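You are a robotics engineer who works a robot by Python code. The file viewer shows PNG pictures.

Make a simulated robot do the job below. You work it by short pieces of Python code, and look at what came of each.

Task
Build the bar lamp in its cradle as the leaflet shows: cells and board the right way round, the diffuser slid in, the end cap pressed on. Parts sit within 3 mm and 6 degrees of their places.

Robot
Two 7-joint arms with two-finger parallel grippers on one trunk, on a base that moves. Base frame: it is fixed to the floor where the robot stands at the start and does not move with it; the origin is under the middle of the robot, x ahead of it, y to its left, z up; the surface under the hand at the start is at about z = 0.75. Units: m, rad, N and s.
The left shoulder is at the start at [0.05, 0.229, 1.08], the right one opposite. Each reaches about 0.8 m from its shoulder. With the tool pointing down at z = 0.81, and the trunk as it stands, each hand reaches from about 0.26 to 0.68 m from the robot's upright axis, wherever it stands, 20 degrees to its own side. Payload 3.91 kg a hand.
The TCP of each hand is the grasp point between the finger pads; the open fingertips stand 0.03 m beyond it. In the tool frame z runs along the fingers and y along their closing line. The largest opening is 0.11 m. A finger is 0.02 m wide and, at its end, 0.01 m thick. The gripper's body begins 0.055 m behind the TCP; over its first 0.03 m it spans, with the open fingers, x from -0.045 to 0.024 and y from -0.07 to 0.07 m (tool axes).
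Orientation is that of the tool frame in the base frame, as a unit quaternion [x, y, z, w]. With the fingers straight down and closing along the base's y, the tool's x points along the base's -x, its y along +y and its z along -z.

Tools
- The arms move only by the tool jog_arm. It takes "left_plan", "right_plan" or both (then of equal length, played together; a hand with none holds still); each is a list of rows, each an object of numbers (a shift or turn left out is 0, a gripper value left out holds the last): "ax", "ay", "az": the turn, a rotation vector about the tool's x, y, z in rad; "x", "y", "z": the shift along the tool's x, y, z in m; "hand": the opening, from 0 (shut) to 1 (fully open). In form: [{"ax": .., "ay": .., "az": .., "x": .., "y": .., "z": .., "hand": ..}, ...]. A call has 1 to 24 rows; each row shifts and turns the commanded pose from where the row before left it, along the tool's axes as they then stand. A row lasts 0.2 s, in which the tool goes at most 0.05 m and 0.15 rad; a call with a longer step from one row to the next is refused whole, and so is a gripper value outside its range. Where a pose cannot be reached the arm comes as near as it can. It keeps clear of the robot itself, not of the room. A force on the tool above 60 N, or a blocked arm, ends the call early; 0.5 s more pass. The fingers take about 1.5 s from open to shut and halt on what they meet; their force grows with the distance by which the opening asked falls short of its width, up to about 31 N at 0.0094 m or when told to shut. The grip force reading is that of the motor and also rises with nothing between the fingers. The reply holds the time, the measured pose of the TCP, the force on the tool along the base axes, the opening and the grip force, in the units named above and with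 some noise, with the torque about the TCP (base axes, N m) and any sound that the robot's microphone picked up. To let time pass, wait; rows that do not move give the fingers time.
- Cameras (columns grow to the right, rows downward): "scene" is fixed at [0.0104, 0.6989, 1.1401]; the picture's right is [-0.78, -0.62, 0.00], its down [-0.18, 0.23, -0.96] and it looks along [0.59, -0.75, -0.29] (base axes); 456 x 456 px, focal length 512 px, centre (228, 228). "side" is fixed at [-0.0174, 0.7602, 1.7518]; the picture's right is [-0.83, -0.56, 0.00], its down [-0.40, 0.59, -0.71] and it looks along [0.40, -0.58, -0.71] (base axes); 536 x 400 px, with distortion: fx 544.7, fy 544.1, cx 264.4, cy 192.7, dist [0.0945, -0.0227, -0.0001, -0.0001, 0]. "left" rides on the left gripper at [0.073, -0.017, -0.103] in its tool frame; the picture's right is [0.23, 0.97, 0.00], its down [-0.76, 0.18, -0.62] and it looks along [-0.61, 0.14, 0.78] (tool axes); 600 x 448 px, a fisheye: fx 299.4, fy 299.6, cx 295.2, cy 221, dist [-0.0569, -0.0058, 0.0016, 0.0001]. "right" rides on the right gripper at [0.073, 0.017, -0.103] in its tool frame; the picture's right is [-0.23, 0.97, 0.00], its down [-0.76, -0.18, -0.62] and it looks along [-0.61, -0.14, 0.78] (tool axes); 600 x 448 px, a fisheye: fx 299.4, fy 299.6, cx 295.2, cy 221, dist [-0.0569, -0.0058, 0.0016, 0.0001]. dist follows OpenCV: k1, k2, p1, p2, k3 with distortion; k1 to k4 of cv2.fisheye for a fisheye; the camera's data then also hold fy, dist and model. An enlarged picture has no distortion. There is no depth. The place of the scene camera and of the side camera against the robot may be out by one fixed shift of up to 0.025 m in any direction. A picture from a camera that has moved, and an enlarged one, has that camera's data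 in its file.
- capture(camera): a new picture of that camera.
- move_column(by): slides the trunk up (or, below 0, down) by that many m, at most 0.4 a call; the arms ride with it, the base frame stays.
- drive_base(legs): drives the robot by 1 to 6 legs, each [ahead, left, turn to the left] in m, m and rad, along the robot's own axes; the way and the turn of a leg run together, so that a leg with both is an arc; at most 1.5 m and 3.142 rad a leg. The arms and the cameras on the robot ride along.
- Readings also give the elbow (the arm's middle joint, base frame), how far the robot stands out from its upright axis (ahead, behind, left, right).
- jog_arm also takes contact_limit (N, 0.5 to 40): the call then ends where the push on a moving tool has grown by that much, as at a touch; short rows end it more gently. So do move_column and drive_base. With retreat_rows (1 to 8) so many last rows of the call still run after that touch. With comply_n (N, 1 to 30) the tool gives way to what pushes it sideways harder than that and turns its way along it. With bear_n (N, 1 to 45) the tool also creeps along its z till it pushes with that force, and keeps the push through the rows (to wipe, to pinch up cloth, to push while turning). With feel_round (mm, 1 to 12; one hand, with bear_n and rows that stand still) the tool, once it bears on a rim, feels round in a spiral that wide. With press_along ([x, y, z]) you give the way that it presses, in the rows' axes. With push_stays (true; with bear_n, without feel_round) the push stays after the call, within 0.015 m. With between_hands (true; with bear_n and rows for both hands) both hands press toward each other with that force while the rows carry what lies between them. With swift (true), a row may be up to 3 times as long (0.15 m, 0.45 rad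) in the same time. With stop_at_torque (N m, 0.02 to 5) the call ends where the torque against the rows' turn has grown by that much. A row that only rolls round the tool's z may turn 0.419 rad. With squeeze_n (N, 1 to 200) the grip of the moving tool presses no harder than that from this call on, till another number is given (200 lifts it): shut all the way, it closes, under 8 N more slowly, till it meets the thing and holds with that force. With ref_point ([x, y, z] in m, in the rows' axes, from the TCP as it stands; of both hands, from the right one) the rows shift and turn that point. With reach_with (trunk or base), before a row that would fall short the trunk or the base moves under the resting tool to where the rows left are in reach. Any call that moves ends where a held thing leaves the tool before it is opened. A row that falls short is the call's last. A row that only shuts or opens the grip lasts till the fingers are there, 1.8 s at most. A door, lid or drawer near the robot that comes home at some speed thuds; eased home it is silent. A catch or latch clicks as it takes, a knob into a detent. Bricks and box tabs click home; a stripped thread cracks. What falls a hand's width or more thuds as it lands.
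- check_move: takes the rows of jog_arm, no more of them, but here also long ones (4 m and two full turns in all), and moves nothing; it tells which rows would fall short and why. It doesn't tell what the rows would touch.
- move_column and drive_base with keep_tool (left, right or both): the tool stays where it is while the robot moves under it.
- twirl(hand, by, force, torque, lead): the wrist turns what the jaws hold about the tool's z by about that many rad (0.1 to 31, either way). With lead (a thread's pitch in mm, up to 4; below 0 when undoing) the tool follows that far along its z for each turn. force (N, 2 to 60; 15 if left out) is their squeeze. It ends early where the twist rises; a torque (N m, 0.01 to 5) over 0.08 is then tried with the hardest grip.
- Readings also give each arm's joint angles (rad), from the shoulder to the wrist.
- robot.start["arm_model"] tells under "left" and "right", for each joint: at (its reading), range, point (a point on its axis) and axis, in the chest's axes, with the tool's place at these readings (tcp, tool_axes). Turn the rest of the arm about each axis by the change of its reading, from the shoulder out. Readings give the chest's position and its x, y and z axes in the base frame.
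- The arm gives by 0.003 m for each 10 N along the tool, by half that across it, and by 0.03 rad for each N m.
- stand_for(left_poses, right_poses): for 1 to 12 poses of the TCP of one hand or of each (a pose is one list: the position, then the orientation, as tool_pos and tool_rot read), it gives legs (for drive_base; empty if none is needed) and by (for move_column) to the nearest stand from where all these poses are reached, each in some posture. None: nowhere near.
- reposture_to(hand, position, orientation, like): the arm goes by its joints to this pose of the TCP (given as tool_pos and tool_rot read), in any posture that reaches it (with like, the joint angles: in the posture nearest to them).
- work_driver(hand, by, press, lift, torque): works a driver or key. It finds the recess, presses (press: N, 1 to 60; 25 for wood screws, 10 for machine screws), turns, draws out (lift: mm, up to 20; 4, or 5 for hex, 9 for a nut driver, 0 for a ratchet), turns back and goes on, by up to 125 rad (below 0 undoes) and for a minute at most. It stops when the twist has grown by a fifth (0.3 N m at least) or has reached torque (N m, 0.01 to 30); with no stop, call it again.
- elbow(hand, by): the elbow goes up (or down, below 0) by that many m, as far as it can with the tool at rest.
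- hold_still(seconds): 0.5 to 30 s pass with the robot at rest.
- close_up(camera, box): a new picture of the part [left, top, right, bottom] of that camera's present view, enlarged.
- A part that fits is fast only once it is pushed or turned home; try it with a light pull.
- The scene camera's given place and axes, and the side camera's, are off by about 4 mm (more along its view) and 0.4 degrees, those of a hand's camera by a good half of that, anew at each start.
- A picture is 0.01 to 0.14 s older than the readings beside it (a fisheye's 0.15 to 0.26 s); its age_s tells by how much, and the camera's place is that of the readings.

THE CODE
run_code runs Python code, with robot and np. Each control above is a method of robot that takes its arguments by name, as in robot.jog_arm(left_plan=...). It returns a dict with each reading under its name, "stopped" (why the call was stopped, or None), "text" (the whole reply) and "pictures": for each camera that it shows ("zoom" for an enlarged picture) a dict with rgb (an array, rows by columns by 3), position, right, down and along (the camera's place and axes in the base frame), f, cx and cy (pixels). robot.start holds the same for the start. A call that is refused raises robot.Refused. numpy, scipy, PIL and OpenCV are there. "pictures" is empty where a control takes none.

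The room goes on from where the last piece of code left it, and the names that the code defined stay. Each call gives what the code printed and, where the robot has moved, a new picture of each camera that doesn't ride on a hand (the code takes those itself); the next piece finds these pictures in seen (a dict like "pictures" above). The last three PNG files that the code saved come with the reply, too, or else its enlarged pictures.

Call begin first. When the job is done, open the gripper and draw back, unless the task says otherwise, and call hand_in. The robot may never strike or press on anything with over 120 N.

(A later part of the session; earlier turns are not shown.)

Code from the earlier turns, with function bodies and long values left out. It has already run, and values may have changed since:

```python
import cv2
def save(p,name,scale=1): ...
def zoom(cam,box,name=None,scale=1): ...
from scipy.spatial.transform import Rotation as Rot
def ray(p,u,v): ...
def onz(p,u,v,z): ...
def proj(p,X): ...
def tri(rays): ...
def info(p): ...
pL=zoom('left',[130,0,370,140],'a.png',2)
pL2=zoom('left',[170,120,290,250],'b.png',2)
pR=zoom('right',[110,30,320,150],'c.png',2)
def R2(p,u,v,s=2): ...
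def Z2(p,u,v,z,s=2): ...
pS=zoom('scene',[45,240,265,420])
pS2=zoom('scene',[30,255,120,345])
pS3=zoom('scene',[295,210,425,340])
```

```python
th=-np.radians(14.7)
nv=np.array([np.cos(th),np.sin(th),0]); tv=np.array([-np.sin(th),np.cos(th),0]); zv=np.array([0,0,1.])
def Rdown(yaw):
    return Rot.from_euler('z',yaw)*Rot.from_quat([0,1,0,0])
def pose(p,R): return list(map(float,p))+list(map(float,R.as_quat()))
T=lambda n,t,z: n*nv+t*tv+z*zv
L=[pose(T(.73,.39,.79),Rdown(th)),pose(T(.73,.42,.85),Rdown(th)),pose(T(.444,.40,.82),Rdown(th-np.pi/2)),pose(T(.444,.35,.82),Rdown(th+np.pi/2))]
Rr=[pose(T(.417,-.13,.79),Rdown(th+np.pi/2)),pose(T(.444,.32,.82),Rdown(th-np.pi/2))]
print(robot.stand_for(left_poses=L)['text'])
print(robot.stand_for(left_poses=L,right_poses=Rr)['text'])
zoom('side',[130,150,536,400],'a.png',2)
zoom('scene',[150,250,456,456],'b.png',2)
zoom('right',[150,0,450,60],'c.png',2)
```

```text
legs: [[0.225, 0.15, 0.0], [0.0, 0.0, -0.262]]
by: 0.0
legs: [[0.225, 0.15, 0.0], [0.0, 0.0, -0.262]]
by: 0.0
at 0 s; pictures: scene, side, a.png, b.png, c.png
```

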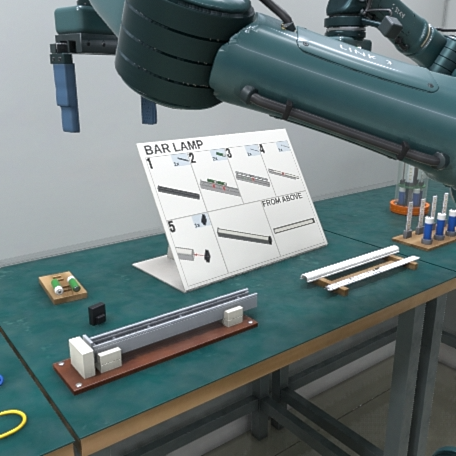

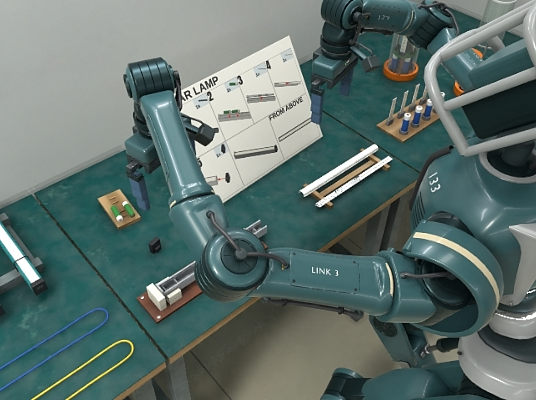

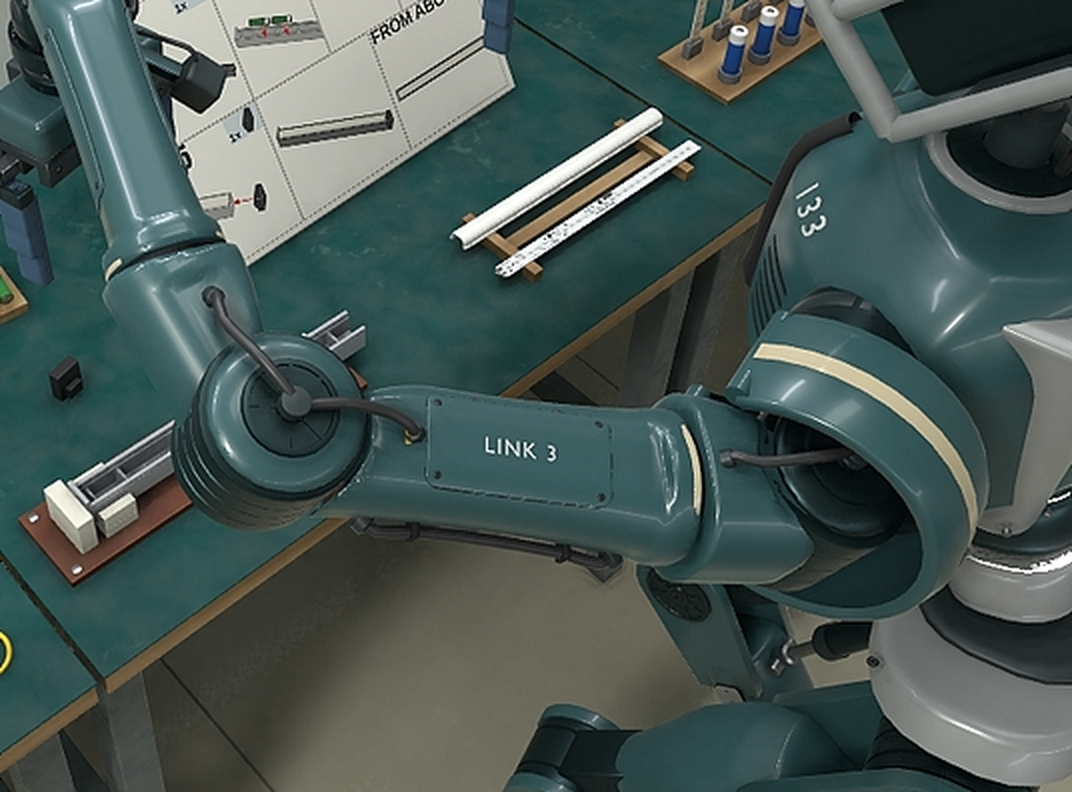

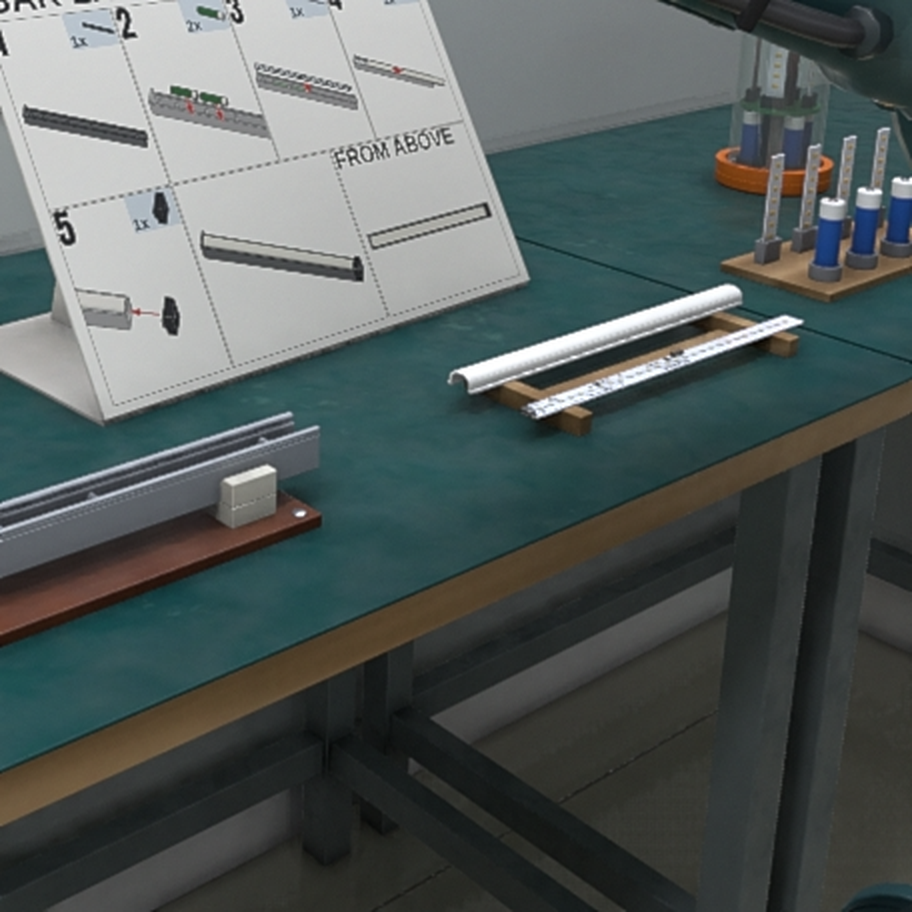

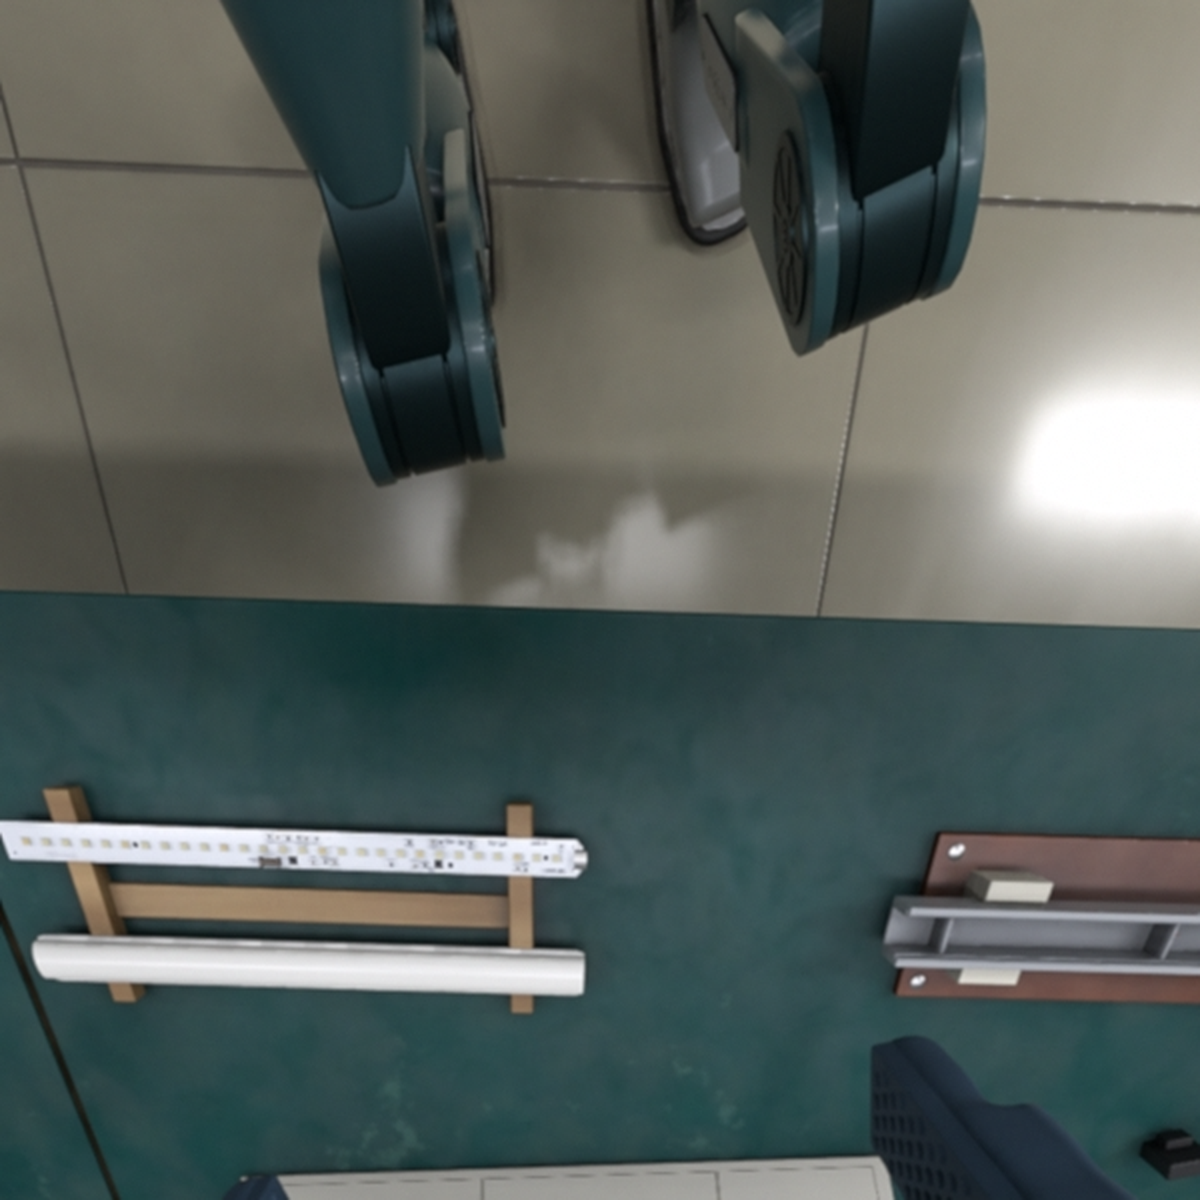

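```python
sc=seen['scene']; sd=seen['side']
print('leaflet top',tri([ray(sc,285,128),ray(sd,290,35)]))
r=robot.drive_base(legs=[[0.045,0.18,0],[0,0,float(th)]])
print(r['text'])
```

```text
leaflet top (array([ 0.681 , -0.3768,  1.0097]), [0.005427173146989732, 0.005427173146989847])
time_s: 3.3
left_tool_pos: [0.6162, 0.328, 1.1125]
left_tool_rot: [0.129, 0.992, -0.001, 0.0]
left_wrist_force: [-0.4, -0.2, 1.0]
left_wrist_torque: [-0.02, 0.01, -0.02]
left_finger_gap: 0.1103
left_gripper_force: 0.0
left_joint angles: [1.948, 0.728, -1.45, 1.241, -1.408, 2.011, -2.573]
left_elbow: [0.4188, 0.5159, 1.1716]
right_tool_pos: [0.4114, -0.022, 1.0965]
right_tool_rot: [0.129, 0.992, 0.001, 0.0]
right_wrist_force: [-0.8, 0.0, 0.3]
right_wrist_torque: [-0.01, 0.03, 0.01]
right_finger_gap: 0.1099
right_gripper_force: 0.1
right_joint angles: [1.855, 0.497, -1.257, 1.71, -1.234, 1.965, -1.819]
right_elbow: [0.2617, -0.251, 1.1655]
trunk travel left (down, up): [-0.3, 0.203]
robot x, y, heading: [0.0433, 0.1793, -0.263]
stands out: [0.562, 0.295, 0.484, 0.427]
chest position: [0.0443, 0.1779, 1.0794]
chest axes: [[0.9671, -0.2542, 0.0], [0.2542, 0.9671, 0.0001], [0.0, -0.0001, 1.0]]
at 3 s; pictures: scene, side
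```

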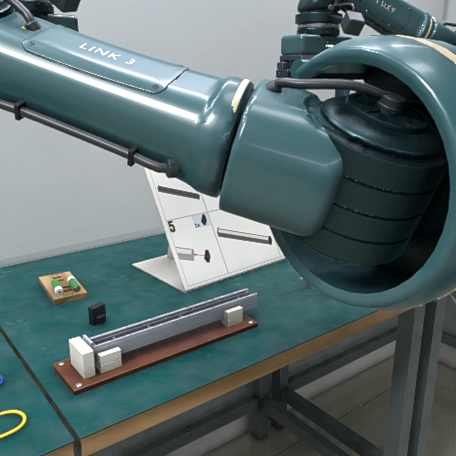

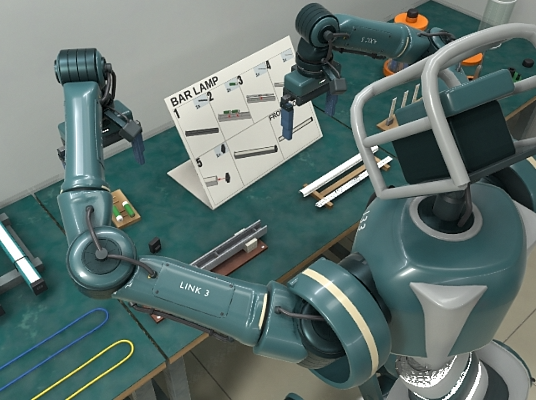

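```python
r=robot.drive_base(legs=[[0.12,0.0,0]])
print(r['text'])
last=r
def getpose(r,h): return np.array(r[h+'_tool_pos'],float),Rot.from_quat(r[h+'_tool_rot'])
def ntz(p): p=np.array(p); return np.stack([p@nv,p@tv,p@zv],-1)
r=robot.hold_still(seconds=0.5); print(r['left_tool_pos'],r['left_tool_rot'],r['right_tool_pos'],r['right_tool_rot'])
r=robot.hold_still(seconds=0.5); print(r['left_tool_pos'],r['left_tool_rot'],r['right_tool_pos'],r['right_tool_rot'])
for i in range(4):
    r=robot.capture(camera='left'); print(r.keys(),info(r['pictures']['left']))
```

```text
time_s: 4.4
left_tool_pos: [0.7358, 0.2989, 1.1124]
left_tool_rot: [0.127, 0.992, 0.001, -0.003]
left_wrist_force: [1.3, 0.1, -0.7]
left_wrist_torque: [0.02, 0.06, -0.03]
left_finger_gap: 0.1103
left_gripper_force: 0.1
left_joint angles: [1.948, 0.726, -1.45, 1.239, -1.408, 2.011, -2.574]
left_elbow: [0.5343, 0.4838, 1.1701]
right_tool_pos: [0.5311, -0.0509, 1.0953]
right_tool_rot: [0.128, 0.992, 0.002, -0.002]
right_wrist_force: [0.4, 0.4, -0.3]
right_wrist_torque: [-0.01, 0.07, -0.02]
right_finger_gap: 0.1099
right_gripper_force: 0.0
right_joint angles: [1.855, 0.497, -1.257, 1.709, -1.234, 1.967, -1.82]
right_elbow: [0.3793, -0.2817, 1.1629]
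trunk travel left (down, up): [-0.3, 0.203]
robot x, y, heading: [0.1628, 0.1462, -0.25]
stands out: [0.566, 0.295, 0.484, 0.426]
chest position: [0.1646, 0.1464, 1.0787]
chest axes: [[0.9676, -0.2525, -0.0031], [0.2525, 0.9676, -0.0001], [0.003, -0.0007, 1.0]]
[0.7335, 0.3003, 1.1128] [0.127, 0.992, 0.0, 0.0] [0.5267, -0.0503, 1.0971] [0.128, 0.992, 0.001, 0.0]
[0.7332, 0.2998, 1.1136] [0.127, 0.992, 0.0, 0.0] [0.5285, -0.0507, 1.0969] [0.128, 0.992, 0.001, 0.0]
dict_keys(['stopped', 'text', 'taken', 'pictures']) {'position': array([0.6598, 0.301 , 1.2157]), 'right': array([0.0254, 0.9997, 0.0009]), 'down': array([ 0.7818, -0.0205,  0.6232]), 'along': array([ 0.623 , -0.0151, -0.7821]), 'f': 299.4, 'cx': 295.2, 'cy': 221.0, 'fy': 299.6, 'dist': array([-0.0569, -0.0058,  0.0016,  0.0001]), 'model': 'fisheye', 'age_s': 0.191}
dict_keys(['stopped', 'text', 'taken', 'pictures']) {'position': array([0.6598, 0.301 , 1.2157]), 'right': array([0.0254, 0.9997, 0.0009]), 'down': array([ 0.7818, -0.0205,  0.6232]), 'along': array([ 0.623 , -0.0151, -0.7821]), 'f': 299.4, 'cx': 295.2, 'cy': 221.0, 'fy': 299.6, 'dist': array([-0.0569, -0.0058,  0.0016,  0.0001]), 'model': 'fisheye', 'age_s': 0.191}
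dict_keys(['stopped', 'text', 'taken', 'pictures']) {'position': array([0.6598, 0.301 , 1.2157]), 'right': array([0.0254, 0.9997, 0.0009]), 'down': array([ 0.7818, -0.0205,  0.6232]), 'along': array([ 0.623 , -0.0151, -0.7821]), 'f': 299.4, 'cx': 295.2, 'cy': 221.0, 'fy': 299.6, 'dist': array([-0.0569, -0.0058,  0.0016,  0.0001]), 'model': 'fisheye', 'age_s': 0.191}
dict_keys(['stopped', 'text', 'taken', 'pictures']) {'position': array([0.6598, 0.301 , 1.2157]), 'right': array([0.0254, 0.9997, 0.0009]), 'down': array([ 0.7818, -0.0205,  0.6232]), 'along': array([ 0.623 , -0.0151, -0.7821]), 'f': 299.4, 'cx': 295.2, 'cy': 221.0, 'fy': 299.6, 'dist': array([-0.0569, -0.0058,  0.0016,  0.0001]), 'model': 'fisheye', 'age_s': 0.191}
at 5 s; pictures: scene, side
```

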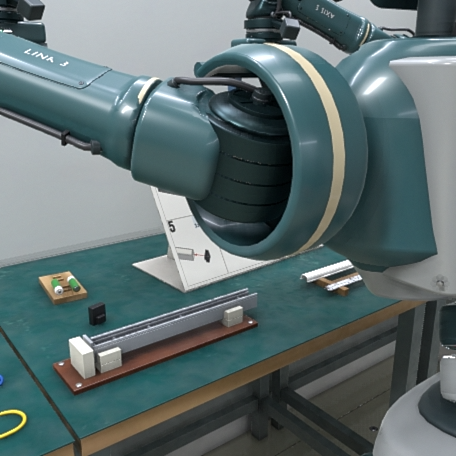

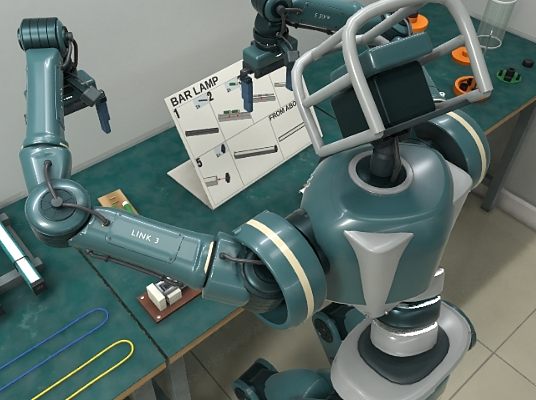

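```python
ref=None
for i in range(10):
    r=robot.hold_still(seconds=0.5)
    p=zoom('left',[200,130,300,230])
    g=cv2.cvtColor(p['rgb'],cv2.COLOR_RGB2GRAY).astype(np.float32)
    if ref is None: ref=g; save(p,'a.png')
    s,_=cv2.phaseCorrelate(ref,g)
    print(r['time_s'],r['left_tool_pos'],r['left_tool_rot'],r['chest position'],p['position'],p['along'],np.round(s,2),p['f'])
r=robot.capture(camera='left'); save(r['pictures']['left'],'b.png')
```

```text
5.9 [0.7333, 0.2998, 1.1135] [0.127, 0.992, 0.0, 0.0] [0.1616, 0.1472, 1.0796] [0.6599 0.301  1.2156] [ 0.6229 -0.0151 -0.7821] [-0. -0.] 1660.6
6.4 [0.7333, 0.2998, 1.1135] [0.127, 0.992, 0.0, 0.0] [0.1616, 0.1472, 1.0796] [0.6599 0.301  1.2156] [ 0.6229 -0.0151 -0.7822] [-0.03  0.05] 1660.6
7.0 [0.7333, 0.2998, 1.1135] [0.127, 0.992, 0.0, 0.0] [0.1616, 0.1472, 1.0796] [0.6599 0.301  1.2156] [ 0.6229 -0.0151 -0.7822] [0.02 0.04] 1660.6
7.5 [0.7333, 0.2998, 1.1135] [0.127, 0.992, 0.0, 0.0] [0.1616, 0.1472, 1.0796] [0.6599 0.301  1.2156] [ 0.6229 -0.0151 -0.7822] [-0.04  0.06] 1660.6
8.0 [0.7333, 0.2998, 1.1135] [0.127, 0.992, 0.0, 0.0] [0.1616, 0.1472, 1.0796] [0.6599 0.301  1.2156] [ 0.6229 -0.0151 -0.7821] [-0.03  0.01] 1660.6
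8.5 [0.7333, 0.2998, 1.1135] [0.127, 0.992, 0.0, 0.0] [0.1616, 0.1472, 1.0796] [0.6599 0.301  1.2156] [ 0.6229 -0.0151 -0.7822] [-0.05  0.05] 1660.6
9.0 [0.7333, 0.2998, 1.1135] [0.127, 0.992, 0.0, 0.0] [0.1616, 0.1472, 1.0796] [0.6599 0.301  1.2156] [ 0.6229 -0.0151 -0.7822] [-0.01  0.02] 1660.6
9.5 [0.7333, 0.2998, 1.1135] [0.127, 0.992, 0.0, 0.0] [0.1616, 0.1472, 1.0796] [0.6599 0.301  1.2156] [ 0.6229 -0.0151 -0.7822] [-0.04  0.07] 1660.6
10.0 [0.7333, 0.2998, 1.1135] [0.127, 0.992, 0.0, 0.0] [0.1616, 0.1472, 1.0796] [0.6599 0.301  1.2156] [ 0.6229 -0.0151 -0.7822] [-0.01  0.01] 1660.6
10.5 [0.7333, 0.2998, 1.1135] [0.127, 0.992, 0.0, 0.0] [0.1616, 0.1472, 1.0796] [0.6599 0.301  1.2156] [ 0.6229 -0.0151 -0.7822] [-0.03  0.05] 1660.6
at 11 s; pictures: scene, side, a.png, b.png
```

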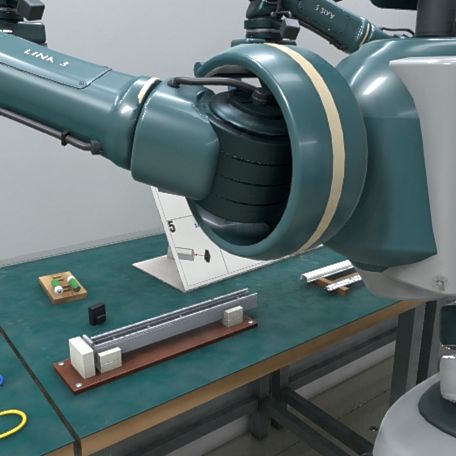

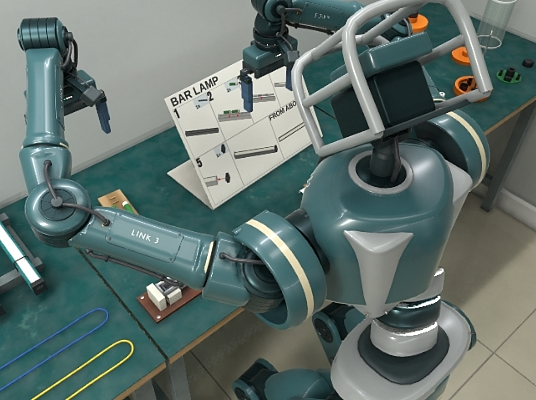

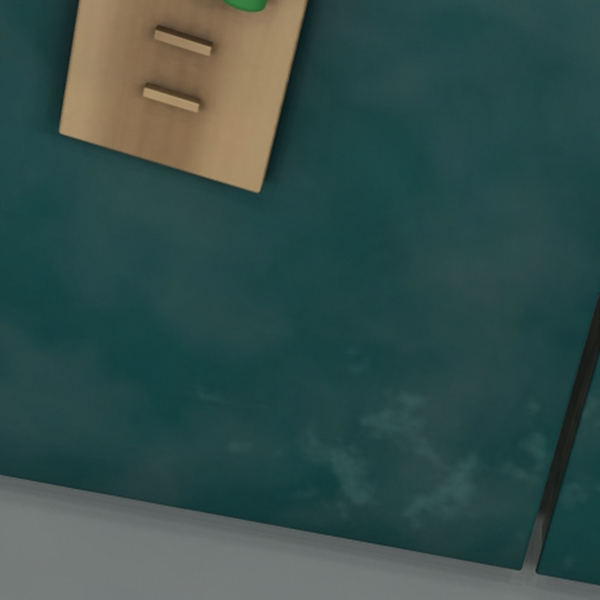

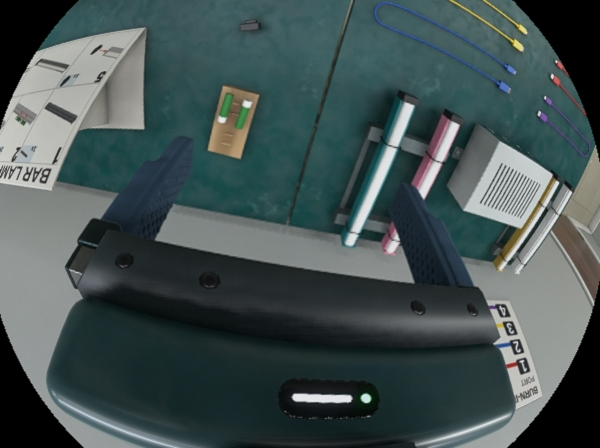

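```python
state={'r':r}
def settle(s=0.6):
    r=robot.hold_still(seconds=s); state['r']=r; return r
def cur(h): return getpose(state['r'],h)
def rows_between(p0,R0,p1,R1,vstep=0.03,astep=0.1,hand=None,nmin=1):
    dp=np.array(p1)-p0; w=(R0.inv()*R1).as_rotvec()
    n=int(max(nmin,np.ceil(np.linalg.norm(dp)/vstep),np.ceil(np.linalg.norm(w)/astep)))
    rows=[];R=R0
    for k in range(n):
        d=R.inv().apply(dp/n); ww=w/n
        row=dict(x=float(d[0]),y=float(d[1]),z=float(d[2]),ax=float(ww[0]),ay=float(ww[1]),az=float(ww[2]))
        if hand is not None: row['hand']=float(hand)
        rows.append(row); R=R*Rot.from_rotvec(ww)
    return rows
def jog(h,rows,**kw):
    r=robot.jog_arm(**{h+'_plan':rows},**kw); state['r']=r
    if r['stopped']: print('STOPPED:',r['stopped'])
    for ln in r['text'].split('\n'):
        if any(k in ln.lower() for k in ('sound','heard','short','click','thud')): print('>>',ln)
    return r
def perr(h,p,R):
    p0,R0=cur(h); return np.array(p)-p0,(R*R0.inv()).as_rotvec()
def goto(h,p,R,vstep=0.03,astep=0.1,hand=None,fix=0,check=True,**kw):
    p0,R0=cur(h)
    rows=rows_between(p0,R0,p,R,vstep,astep,hand)
    for i in range(0,len(rows),24):
        if check:
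            c=robot.check_move(**{h+'_plan':rows[i:i+24]})
            state['chk']=c
            if 'short' in c['text'] and 'no row' not in c['text'].lower(): print('CHECK:',c['text']); return None
        r=jog(h,rows[i:i+24],**kw)
        if r['stopped']: return r
    for k in range(fix):
        settle(0.8)
        e,w=perr(h,p,R)
        if np.linalg.norm(e)<0.0002 and np.linalg.norm(w)<0.002: break
        p0,R0=cur(h)
        r=jog(h,rows_between(p0,R0,p,R))
    return settle(0.8)
def show(h):
    r=state['r'];p,R=cur(h)
    print(h,'ntz',ntz(p),'rot vs down',np.degrees((Rot.from_euler('z',-th)*R*Rot.from_quat([0,1,0,0]).inv()).as_euler('xyz')).round(2),'gap',r[h+'_finger_gap'],'gf',r[h+'_gripper_force'],'F',ntz(r[h+'_wrist_force']).round(1),'q',r[h+'_joint angles'])
settle()
p0,R0=cur('left')
rows=rows_between(p0,R0,T(.50,.42,.92),Rdown(th))
c=robot.check_move(left_plan=rows);print(c)
```

```text
{'stopped': None, 'text': 'every row is in reach', 'every row is in reach': '', 'pictures': {}}
at 11 s; pictures: scene, side
```

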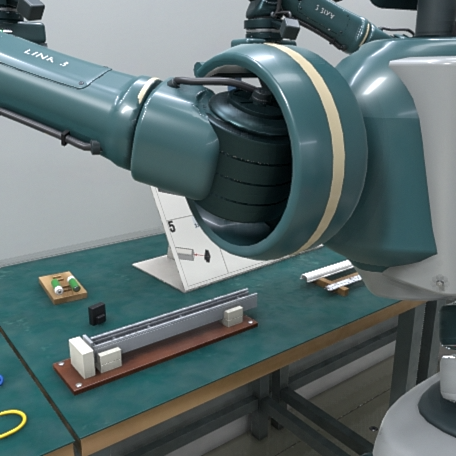

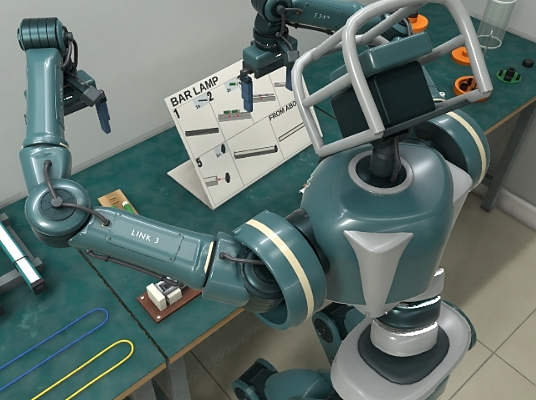

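```python
def goto(h,p,R,vstep=0.03,astep=0.1,hand=None,fix=0,check=True,**kw):
    p0,R0=cur(h)
    rows=rows_between(p0,R0,p,R,vstep,astep,hand)
    for i in range(0,len(rows),24):
        if check:
            c=robot.check_move(**{h+'_plan':rows[i:i+24]})
            if 'every row is in reach' not in c['text']: raise RuntimeError('CHECK: '+c['text'])
        r=jog(h,rows[i:i+24],**kw)
        if r['stopped']: return r
    for k in range(fix):
        settle(0.8)
        e,w=perr(h,p,R)
        if np.linalg.norm(e)<0.0002 and np.linalg.norm(w)<0.002: break
        p0,R0=cur(h)
        r=jog(h,rows_between(p0,R0,p,R))
    return settle(0.8)
goto('left',T(.50,.40,.92),Rdown(th)); show('left')
for i in range(3): settle(); show('left')
r=robot.capture(camera='left'); pf=r['pictures']['left']; save(pf,'a.png',2)
def look(cam,X,half,name=None,scale=2):
    pf=robot.capture(camera=cam)['pictures'][cam]
    u,v=proj(pf,X)[0]
    H,W=pf['rgb'].shape[:2]
    box=[max(0,u-half),max(0,v-half),min(W,u+half),min(H,v+half)]
    return zoom(cam,[int(round(b)) for b in box],name,scale)
p=look('left',T(.444,.38,.78),90,'b.png')
print(info(p))
```

```text
left ntz [0.4986 0.3986 0.9165] rot vs down [0.   0.   0.11] gap 0.1103 gf 0.1 F [-0.5 -0.2  0.5] q [1.751, 0.99, -1.684, 2.126, -1.468, 1.55, -2.011]
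left ntz [0.4987 0.3986 0.9166] rot vs down [0.   0.   0.11] gap 0.1103 gf 0.1 F [-0.5  0.1  0.2] q [1.751, 0.99, -1.684, 2.126, -1.468, 1.55, -2.011]
left ntz [0.4987 0.3986 0.9166] rot vs down [0.   0.   0.11] gap 0.1103 gf 0.2 F [-0.2 -0.1  0.4] q [1.751, 0.99, -1.684, 2.126, -1.468, 1.55, -2.011]
left ntz [0.4987 0.3986 0.9166] rot vs down [0.   0.   0.11] gap 0.1103 gf 0.1 F [-0.7  1.  -0.8] q [1.751, 0.99, -1.684, 2.126, -1.468, 1.55, -2.011]
{'position': array([0.5099, 0.2599, 1.0207]), 'right': array([ 0.0265,  0.9997, -0.0003]), 'down': array([ 0.7806, -0.0205,  0.6247]), 'along': array([ 0.6245, -0.0168, -0.7808]), 'f': 725.1, 'cx': 323.0, 'cy': 781.0, 'age_s': 0.204}
at 16 s; pictures: scene, side, a.png, b.png
```

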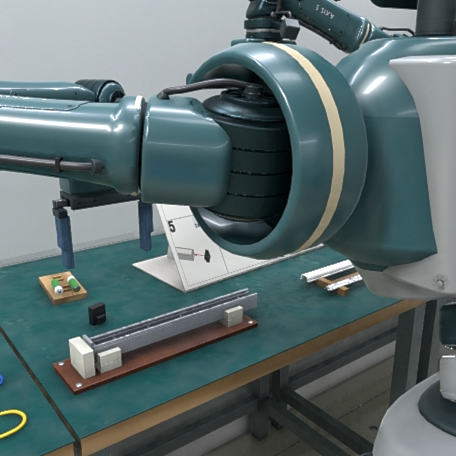

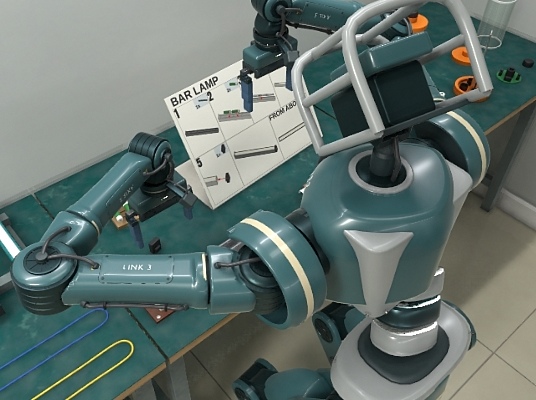

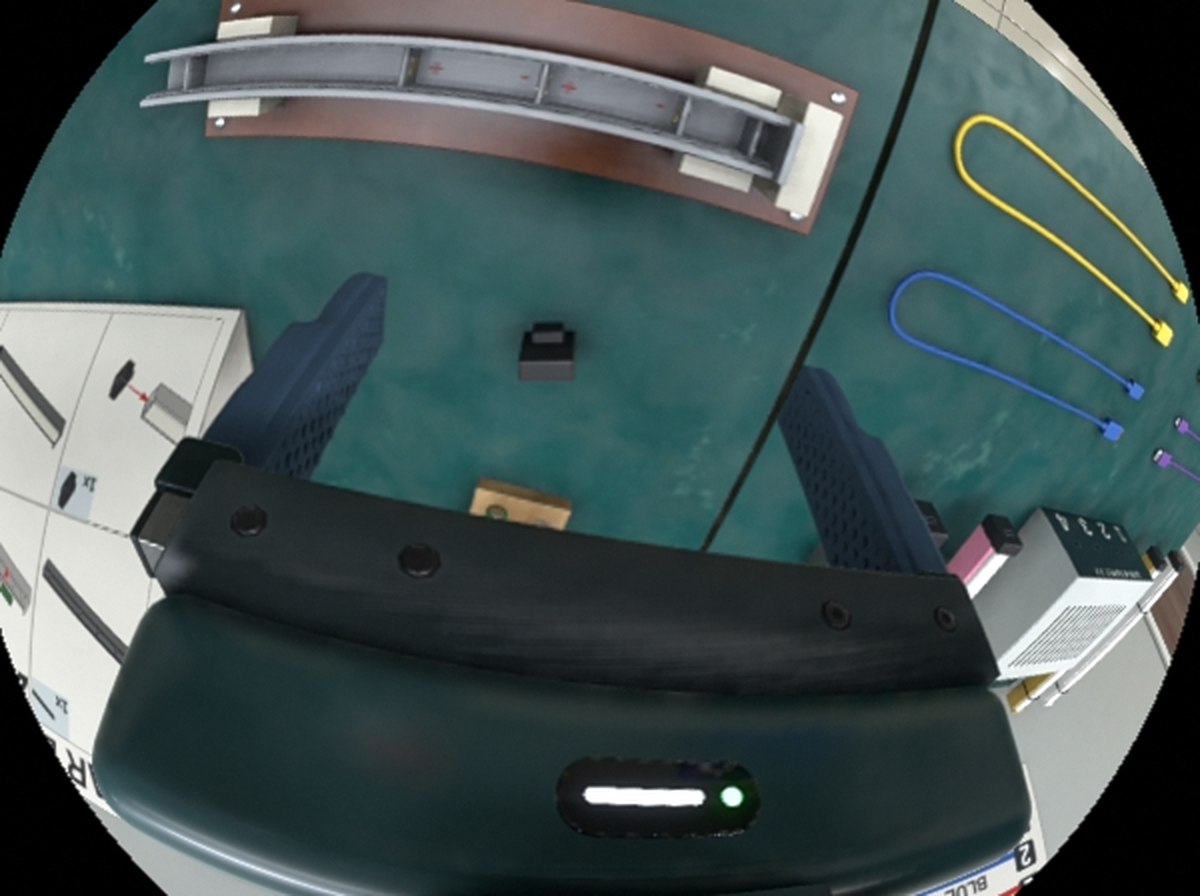

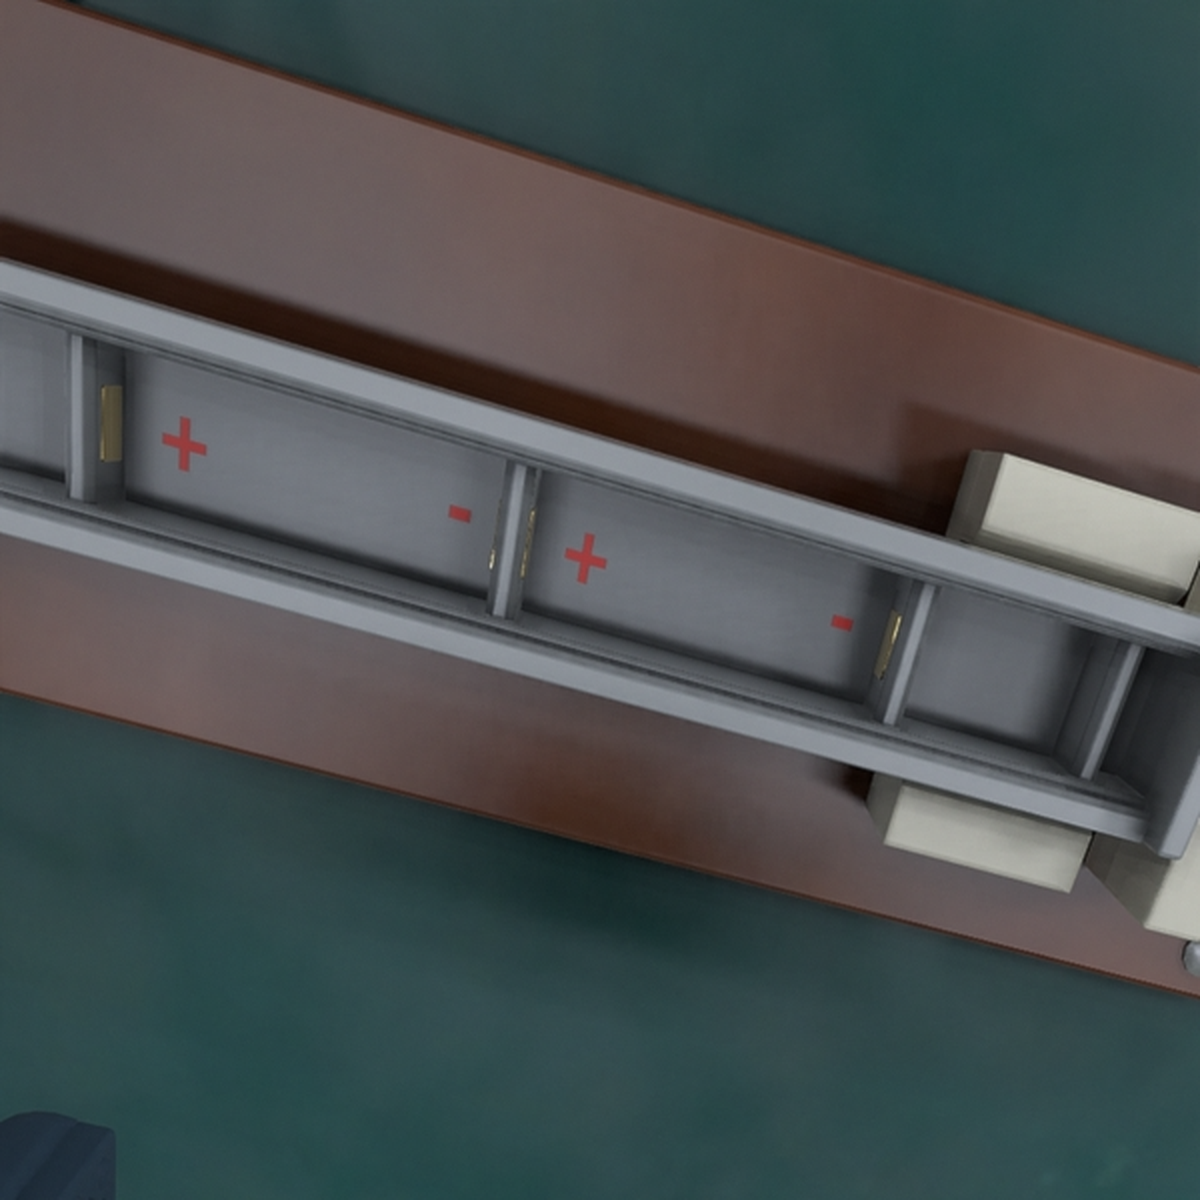

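```python
goto('right',T(.47,-.10,.95),Rdown(th),fix=1); show('right')
CAM={'left':np.array([0.073,-0.017,-0.103]),'right':np.array([0.073,0.017,-0.103])}
def RR(yaw=0,ty=0,tx=0):
    return Rdown(th+np.radians(yaw))*Rot.from_rotvec([np.radians(tx),np.radians(ty),0])
def redmarks(p):
    a=p['rgb'].astype(float); m=(a[...,0]-(a[...,1]+a[...,2])/2)/(a.mean(2)+20)
    n,lab,st,cen=cv2.connectedComponentsWithStats((m>0.42).astype(np.uint8))
    out=[]
    for i in range(1,n):
        if st[i,4]<12 or st[i,4]>4000: continue
        mk=cv2.dilate((lab==i).astype(np.uint8),np.ones((5,5)))>0
        ring=(cv2.dilate((lab==i).astype(np.uint8),np.ones((11,11)))>0)&~mk
        if np.median(m[ring])>0.05: continue
        d=(a[...,0]-(a[...,1]+a[...,2])/2); w=np.clip(d-np.median(d[ring]),0,None)*mk
        yy,xx=np.mgrid[:m.shape[0],:m.shape[1]]
        out.append(((w*xx).sum()/w.sum(),(w*yy).sum()/w.sum(),st[i,4]))
    return out
ms=redmarks(p); print(ms)
for u,v,a in ms: print(ntz(onz(p,u,v,0.772)))
```

```text
right ntz [ 0.47   -0.1003  0.9502] rot vs down [ 0.11  0.01 -0.  ] gap 0.1099 gf 0.0 F [ 0.2 -0.4  0.3] q [1.724, 1.251, -1.531, 2.203, -1.419, 1.693, -2.18]
[(np.float64(91.82405933986962), np.float64(221.64401211436785), np.int32(185)), (np.float64(229.42868511804758), np.float64(256.40153859757714), np.int32(52)), (np.float64(292.44514651291365), np.float64(278.7641576494748), np.int32(171)), (np.float64(420.61856643686843), np.float64(311.0265369723298), np.int32(52))]
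[0.4459 0.3206 0.772 ]
[0.445  0.3581 0.772 ]
[0.446  0.3762 0.772 ]
[0.4451 0.4139 0.772 ]
at 20 s; pictures: scene, side
```

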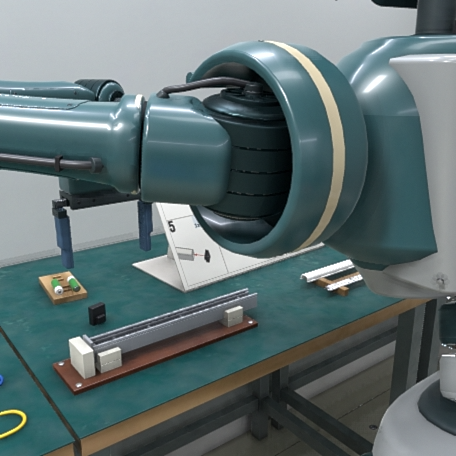

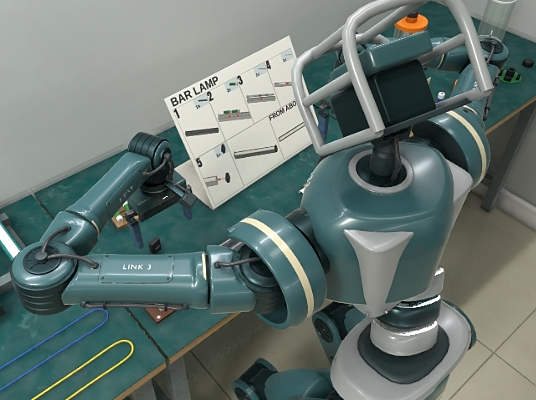

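```python
marks0=np.array([T(.4459,.3206,.772),T(.445,.3581,.772),T(.446,.3762,.772),T(.4451,.4139,.772)])
views={'left':[],'right':[]}
def boxfor(pf,Xs,pad=8):
    uv=proj(pf,Xs); H,W=pf['rgb'].shape[:2]
    return [int(max(0,uv[:,0].min()-pad)),int(max(0,uv[:,1].min()-pad)),int(min(W,uv[:,0].max()+pad)),int(min(H,uv[:,1].max()+pad))]
def calview(h):
    pf=robot.capture(camera=h)['pictures'][h]
    p=zoom(h,boxfor(pf,marks0,14))
    ms=redmarks(p); obs={}
    for k,X in enumerate(marks0):
        uv=proj(p,X)[0]; px=p['f']/np.dot(X-p['position'],p['along'])
        c=[(np.hypot(m[0]-uv[0],m[1]-uv[1])/px,m) for m in ms]
        if c:
            d,m=min(c,key=lambda x:x[0])
            if d<0.008: obs[k]=(m[0],m[1],m[2]/px**2*1e6)
    wide=zoom(h,boxfor(pf,[T(.444,.17,.79),T(.444,.48,.79),T(.40,.32,.77),T(.49,.32,.77)],5))
    v=dict(p=p,obs=obs,wide=wide,pf=pf,tool=cur(h)); views[h].append(v)
    print(len(views[h])-1,{k:np.round(o[2],1) for k,o in obs.items()},state['r'][h+'_joint angles'])
def camgo(h,c,R,**kw):
    p=c-R.apply(CAM[h]); assert p[2]>0.865,p
    goto(h,p,R,**kw); settle(0.6)
calview('left')
for c,R in [((.444,.37,.98),RR(0)),((.444,.37,1.0),RR(0,20)),((.444,.37,1.0),RR(-35,10)),((.444,.36,.98),RR(45,0)),((.444,.36,.98),RR(90,0)),((.444,.33,1.05),RR(90,0)),((.444,.37,1.0),RR(90,22))]:
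    camgo('left',T(*c),R); calview('left')
save(np.hstack([v['p']['rgb'] for v in views['left'][:4]]),'a.png',0.6)
save(np.hstack([v['p']['rgb'] for v in views['left'][4:8]]),'b.png',0.6)
```

```text
0 {0: np.float64(13.5), 1: np.float64(4.0), 2: np.float64(13.5), 3: np.float64(4.3)} [1.749, 0.99, -1.686, 2.124, -1.47, 1.55, -2.014]
1 {0: np.float64(14.0), 1: np.float64(4.4), 2: np.float64(13.8), 3: np.float64(4.6)} [1.658, 0.929, -1.726, 2.063, -1.566, 1.471, -2.012]
2 {0: np.float64(11.9), 1: np.float64(3.6), 2: np.float64(11.3), 3: np.float64(3.8)} [1.621, 0.88, -1.712, 1.944, -1.271, 1.635, -2.091]
3 {0: np.float64(12.3), 1: np.float64(4.1), 2: np.float64(13.1), 3: np.float64(4.1)} [1.667, 0.754, -1.71, 1.997, -1.442, 1.616, -2.517]
4 {1: np.float64(4.6), 2: np.float64(13.3), 3: np.float64(4.2)} [1.628, 1.1, -1.693, 2.192, -1.588, 1.497, -1.269]
5 {1: np.float64(4.5), 2: np.float64(13.7), 3: np.float64(4.1)} [1.602, 1.243, -1.682, 2.398, -1.628, 1.506, -0.417]
6 {0: np.float64(14.3), 1: np.float64(4.0), 2: np.float64(12.6), 3: np.float64(3.9)} [1.698, 1.11, -1.503, 2.377, -1.398, 1.66, -0.297]
7 {0: np.float64(11.8), 1: np.float64(3.4), 2: np.float64(11.1), 3: np.float64(3.5)} [1.442, 1.363, -1.541, 2.374, -1.445, 1.201, -0.604]
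at 41 s; pictures: scene, side, a.png, b.png
```

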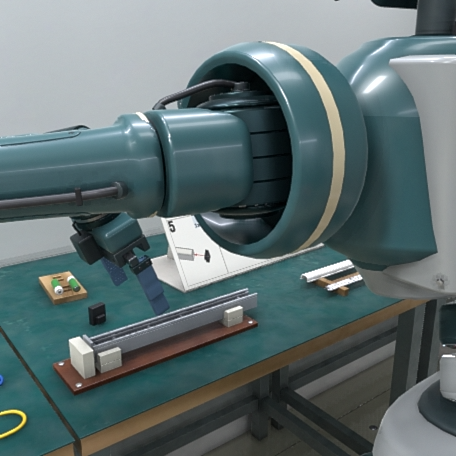

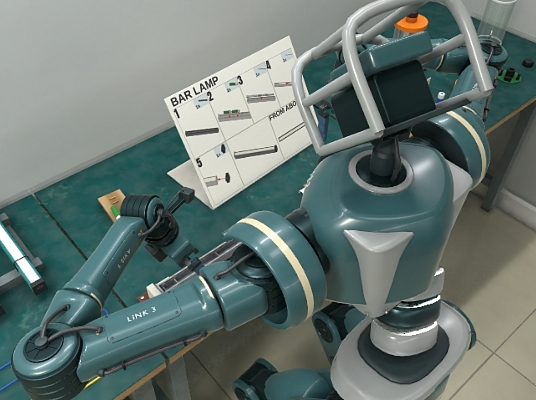

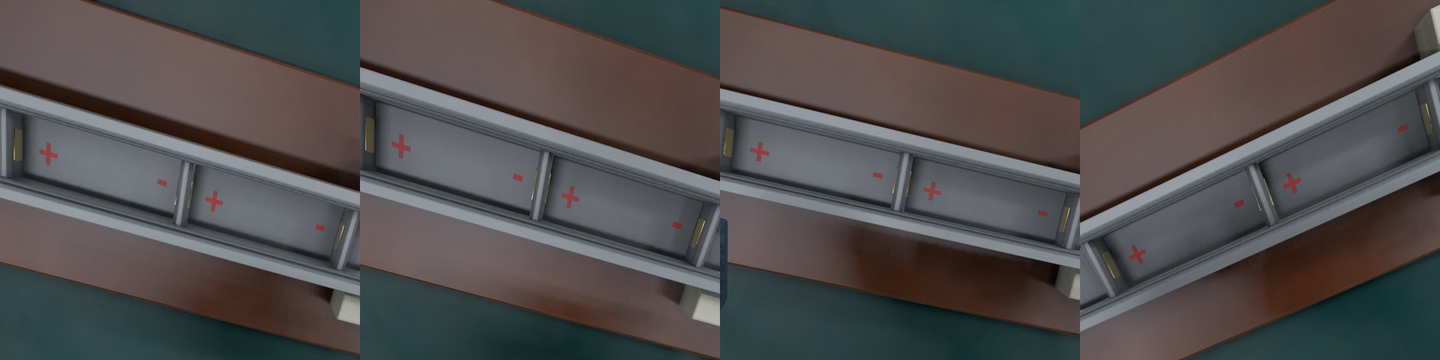

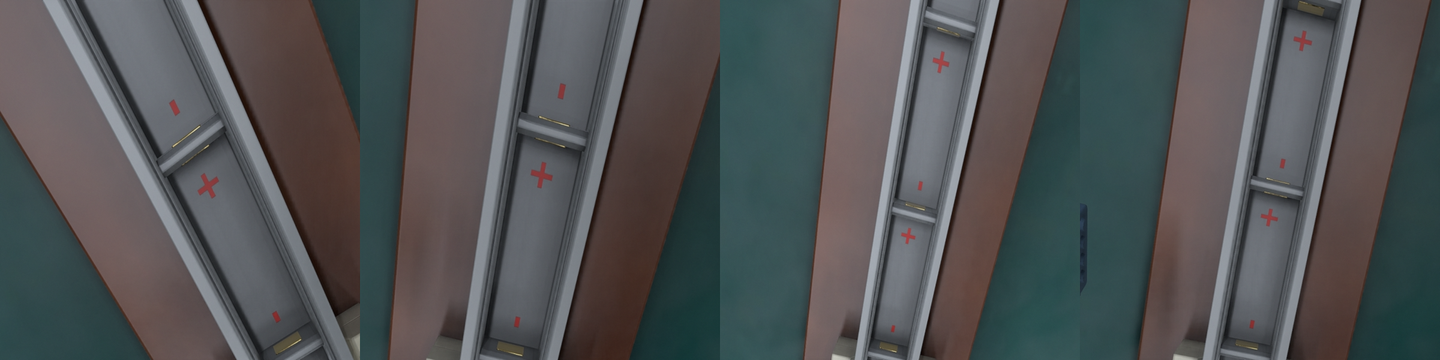

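```python
from scipy.optimize import least_squares
for c,R in [((.444,.30,.99),RR(90,0)),((.444,.37,.99),RR(135,0)),((.444,.40,1.0),RR(90,10)),((.41,.36,1.0),RR(45,0,-15)),((.48,.36,1.0),RR(20,10,0))]:
    try:
        camgo('left',T(*c),R); calview('left')
    except RuntimeError as e: print(e)
CAL={'left':np.zeros(6),'right':np.zeros(6)}
def corr(p,c):
    M=np.stack([p['right'],p['down'],p['along']],1)
    U,_,Vt=np.linalg.svd(M); M=U@Vt
    q=dict(p); q['position']=np.array(p['position'])+M@c[:3]*1e-3
    M2=M@Rot.from_rotvec(c[3:6]*1e-3).as_matrix()
    q['right'],q['down'],q['along']=M2.T
    return q
def resid(x,h):
    c=x[:6]; P=x[6:].reshape(-1,3); out=[]
    for v in views[h]:
        q=corr(v['p'],c)
        for k,o in v['obs'].items():
            s=np.dot(P[k]-q['position'],q['along'])/q['f']*1e3
            out+=list((proj(q,P[k])[0]-o[:2])*s/0.1)
    out+=list(c[:3]/2.5)+list(c[3:]/4.5)
    return np.array(out)
s=least_squares(resid,np.r_[np.zeros(6),marks0.ravel()],args=('left',),x_scale=np.r_[np.ones(6),np.ones(12)*1e-3])
print(s.x[:6],ntz(s.x[6:].reshape(-1,3)),np.sqrt(np.mean(s.fun[:-6]**2))*0.1)
print(np.sqrt(np.diag(np.linalg.inv(s.jac.T@s.jac))))
print((s.fun[:-6]*0.1).round(2))
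```

```text
8 {0: np.float64(13.5), 1: np.float64(4.0), 2: np.float64(12.3), 3: np.float64(3.8)} [1.576, 1.012, -1.588, 2.391, -1.58, 1.55, -0.19]
CHECK: left hand would fall short: row 7, 8 (row 7: joint 4 at its end (1 is at the shoulder); short by 0.01 m and 0.105 rad; the last pose is in reach with the trunk moved by -0.1 m; with reach_with the robot looks for a place from which the rows are in reach)
9 {1: np.float64(4.4), 2: np.float64(13.0), 3: np.float64(3.9)} [1.515, 1.417, -1.546, 2.368, -1.497, 1.422, -0.63]
10 {0: np.float64(17.3), 1: np.float64(4.5), 2: np.float64(13.5), 3: np.float64(4.2)} [1.573, 1.091, -1.562, 2.251, -1.461, 1.819, -1.185]
11 {0: np.float64(15.3), 1: np.float64(4.6), 2: np.float64(14.1), 3: np.float64(4.5)} [1.463, 0.908, -1.492, 1.904, -1.47, 1.632, -1.789]
[ 1.0072  1.7674 -2.1023  5.7061 -8.7234 -8.6158] [[0.4448 0.3186 0.776 ]
 [0.4437 0.3562 0.775 ]
 [0.4447 0.3743 0.7752]
 [0.4436 0.4117 0.7754]] 0.4231262878800515
[0.1725 0.146  0.1114 0.6663 0.6496 0.5346 0.     0.     0.0002 0.     0.     0.0002 0.     0.     0.0002 0.     0.0001 0.0003]
[ 0.12 -0.26  0.35 -0.42  0.34 -0.42  0.37 -0.48 -0.05  0.42 -0.09  0.26 -0.16  0.2  -0.29  0.11  0.38 -0.82  0.66 -0.73  0.71 -0.68  0.81 -0.57 -0.13  0.75
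 -0.01  0.74 -0.03  0.77 -0.12  0.9  -0.38  0.13 -0.39  0.18 -0.33  0.27  0.53  0.25  0.56  0.22  0.62  0.14 -0.21  0.01 -0.13  0.16 -0.12  0.25 -0.05  0.3
  0.12  0.21  0.03  0.7  -0.02  0.83 -0.12  1.06 -0.31  0.13 -0.16 -0.07 -0.1  -0.12 -0.04 -0.08 -0.5  -0.81 -0.52 -0.78 -0.57 -0.79  0.27 -0.16  0.22 -0.38
  0.09 -0.41 -0.12 -0.52 -0.38 -0.17 -0.33 -0.06 -0.31 -0.11 -0.22 -0.16]
at 53 s; pictures: scene, side, 151_zoom.png, 157_zoom.png, 158_zoom.png
```

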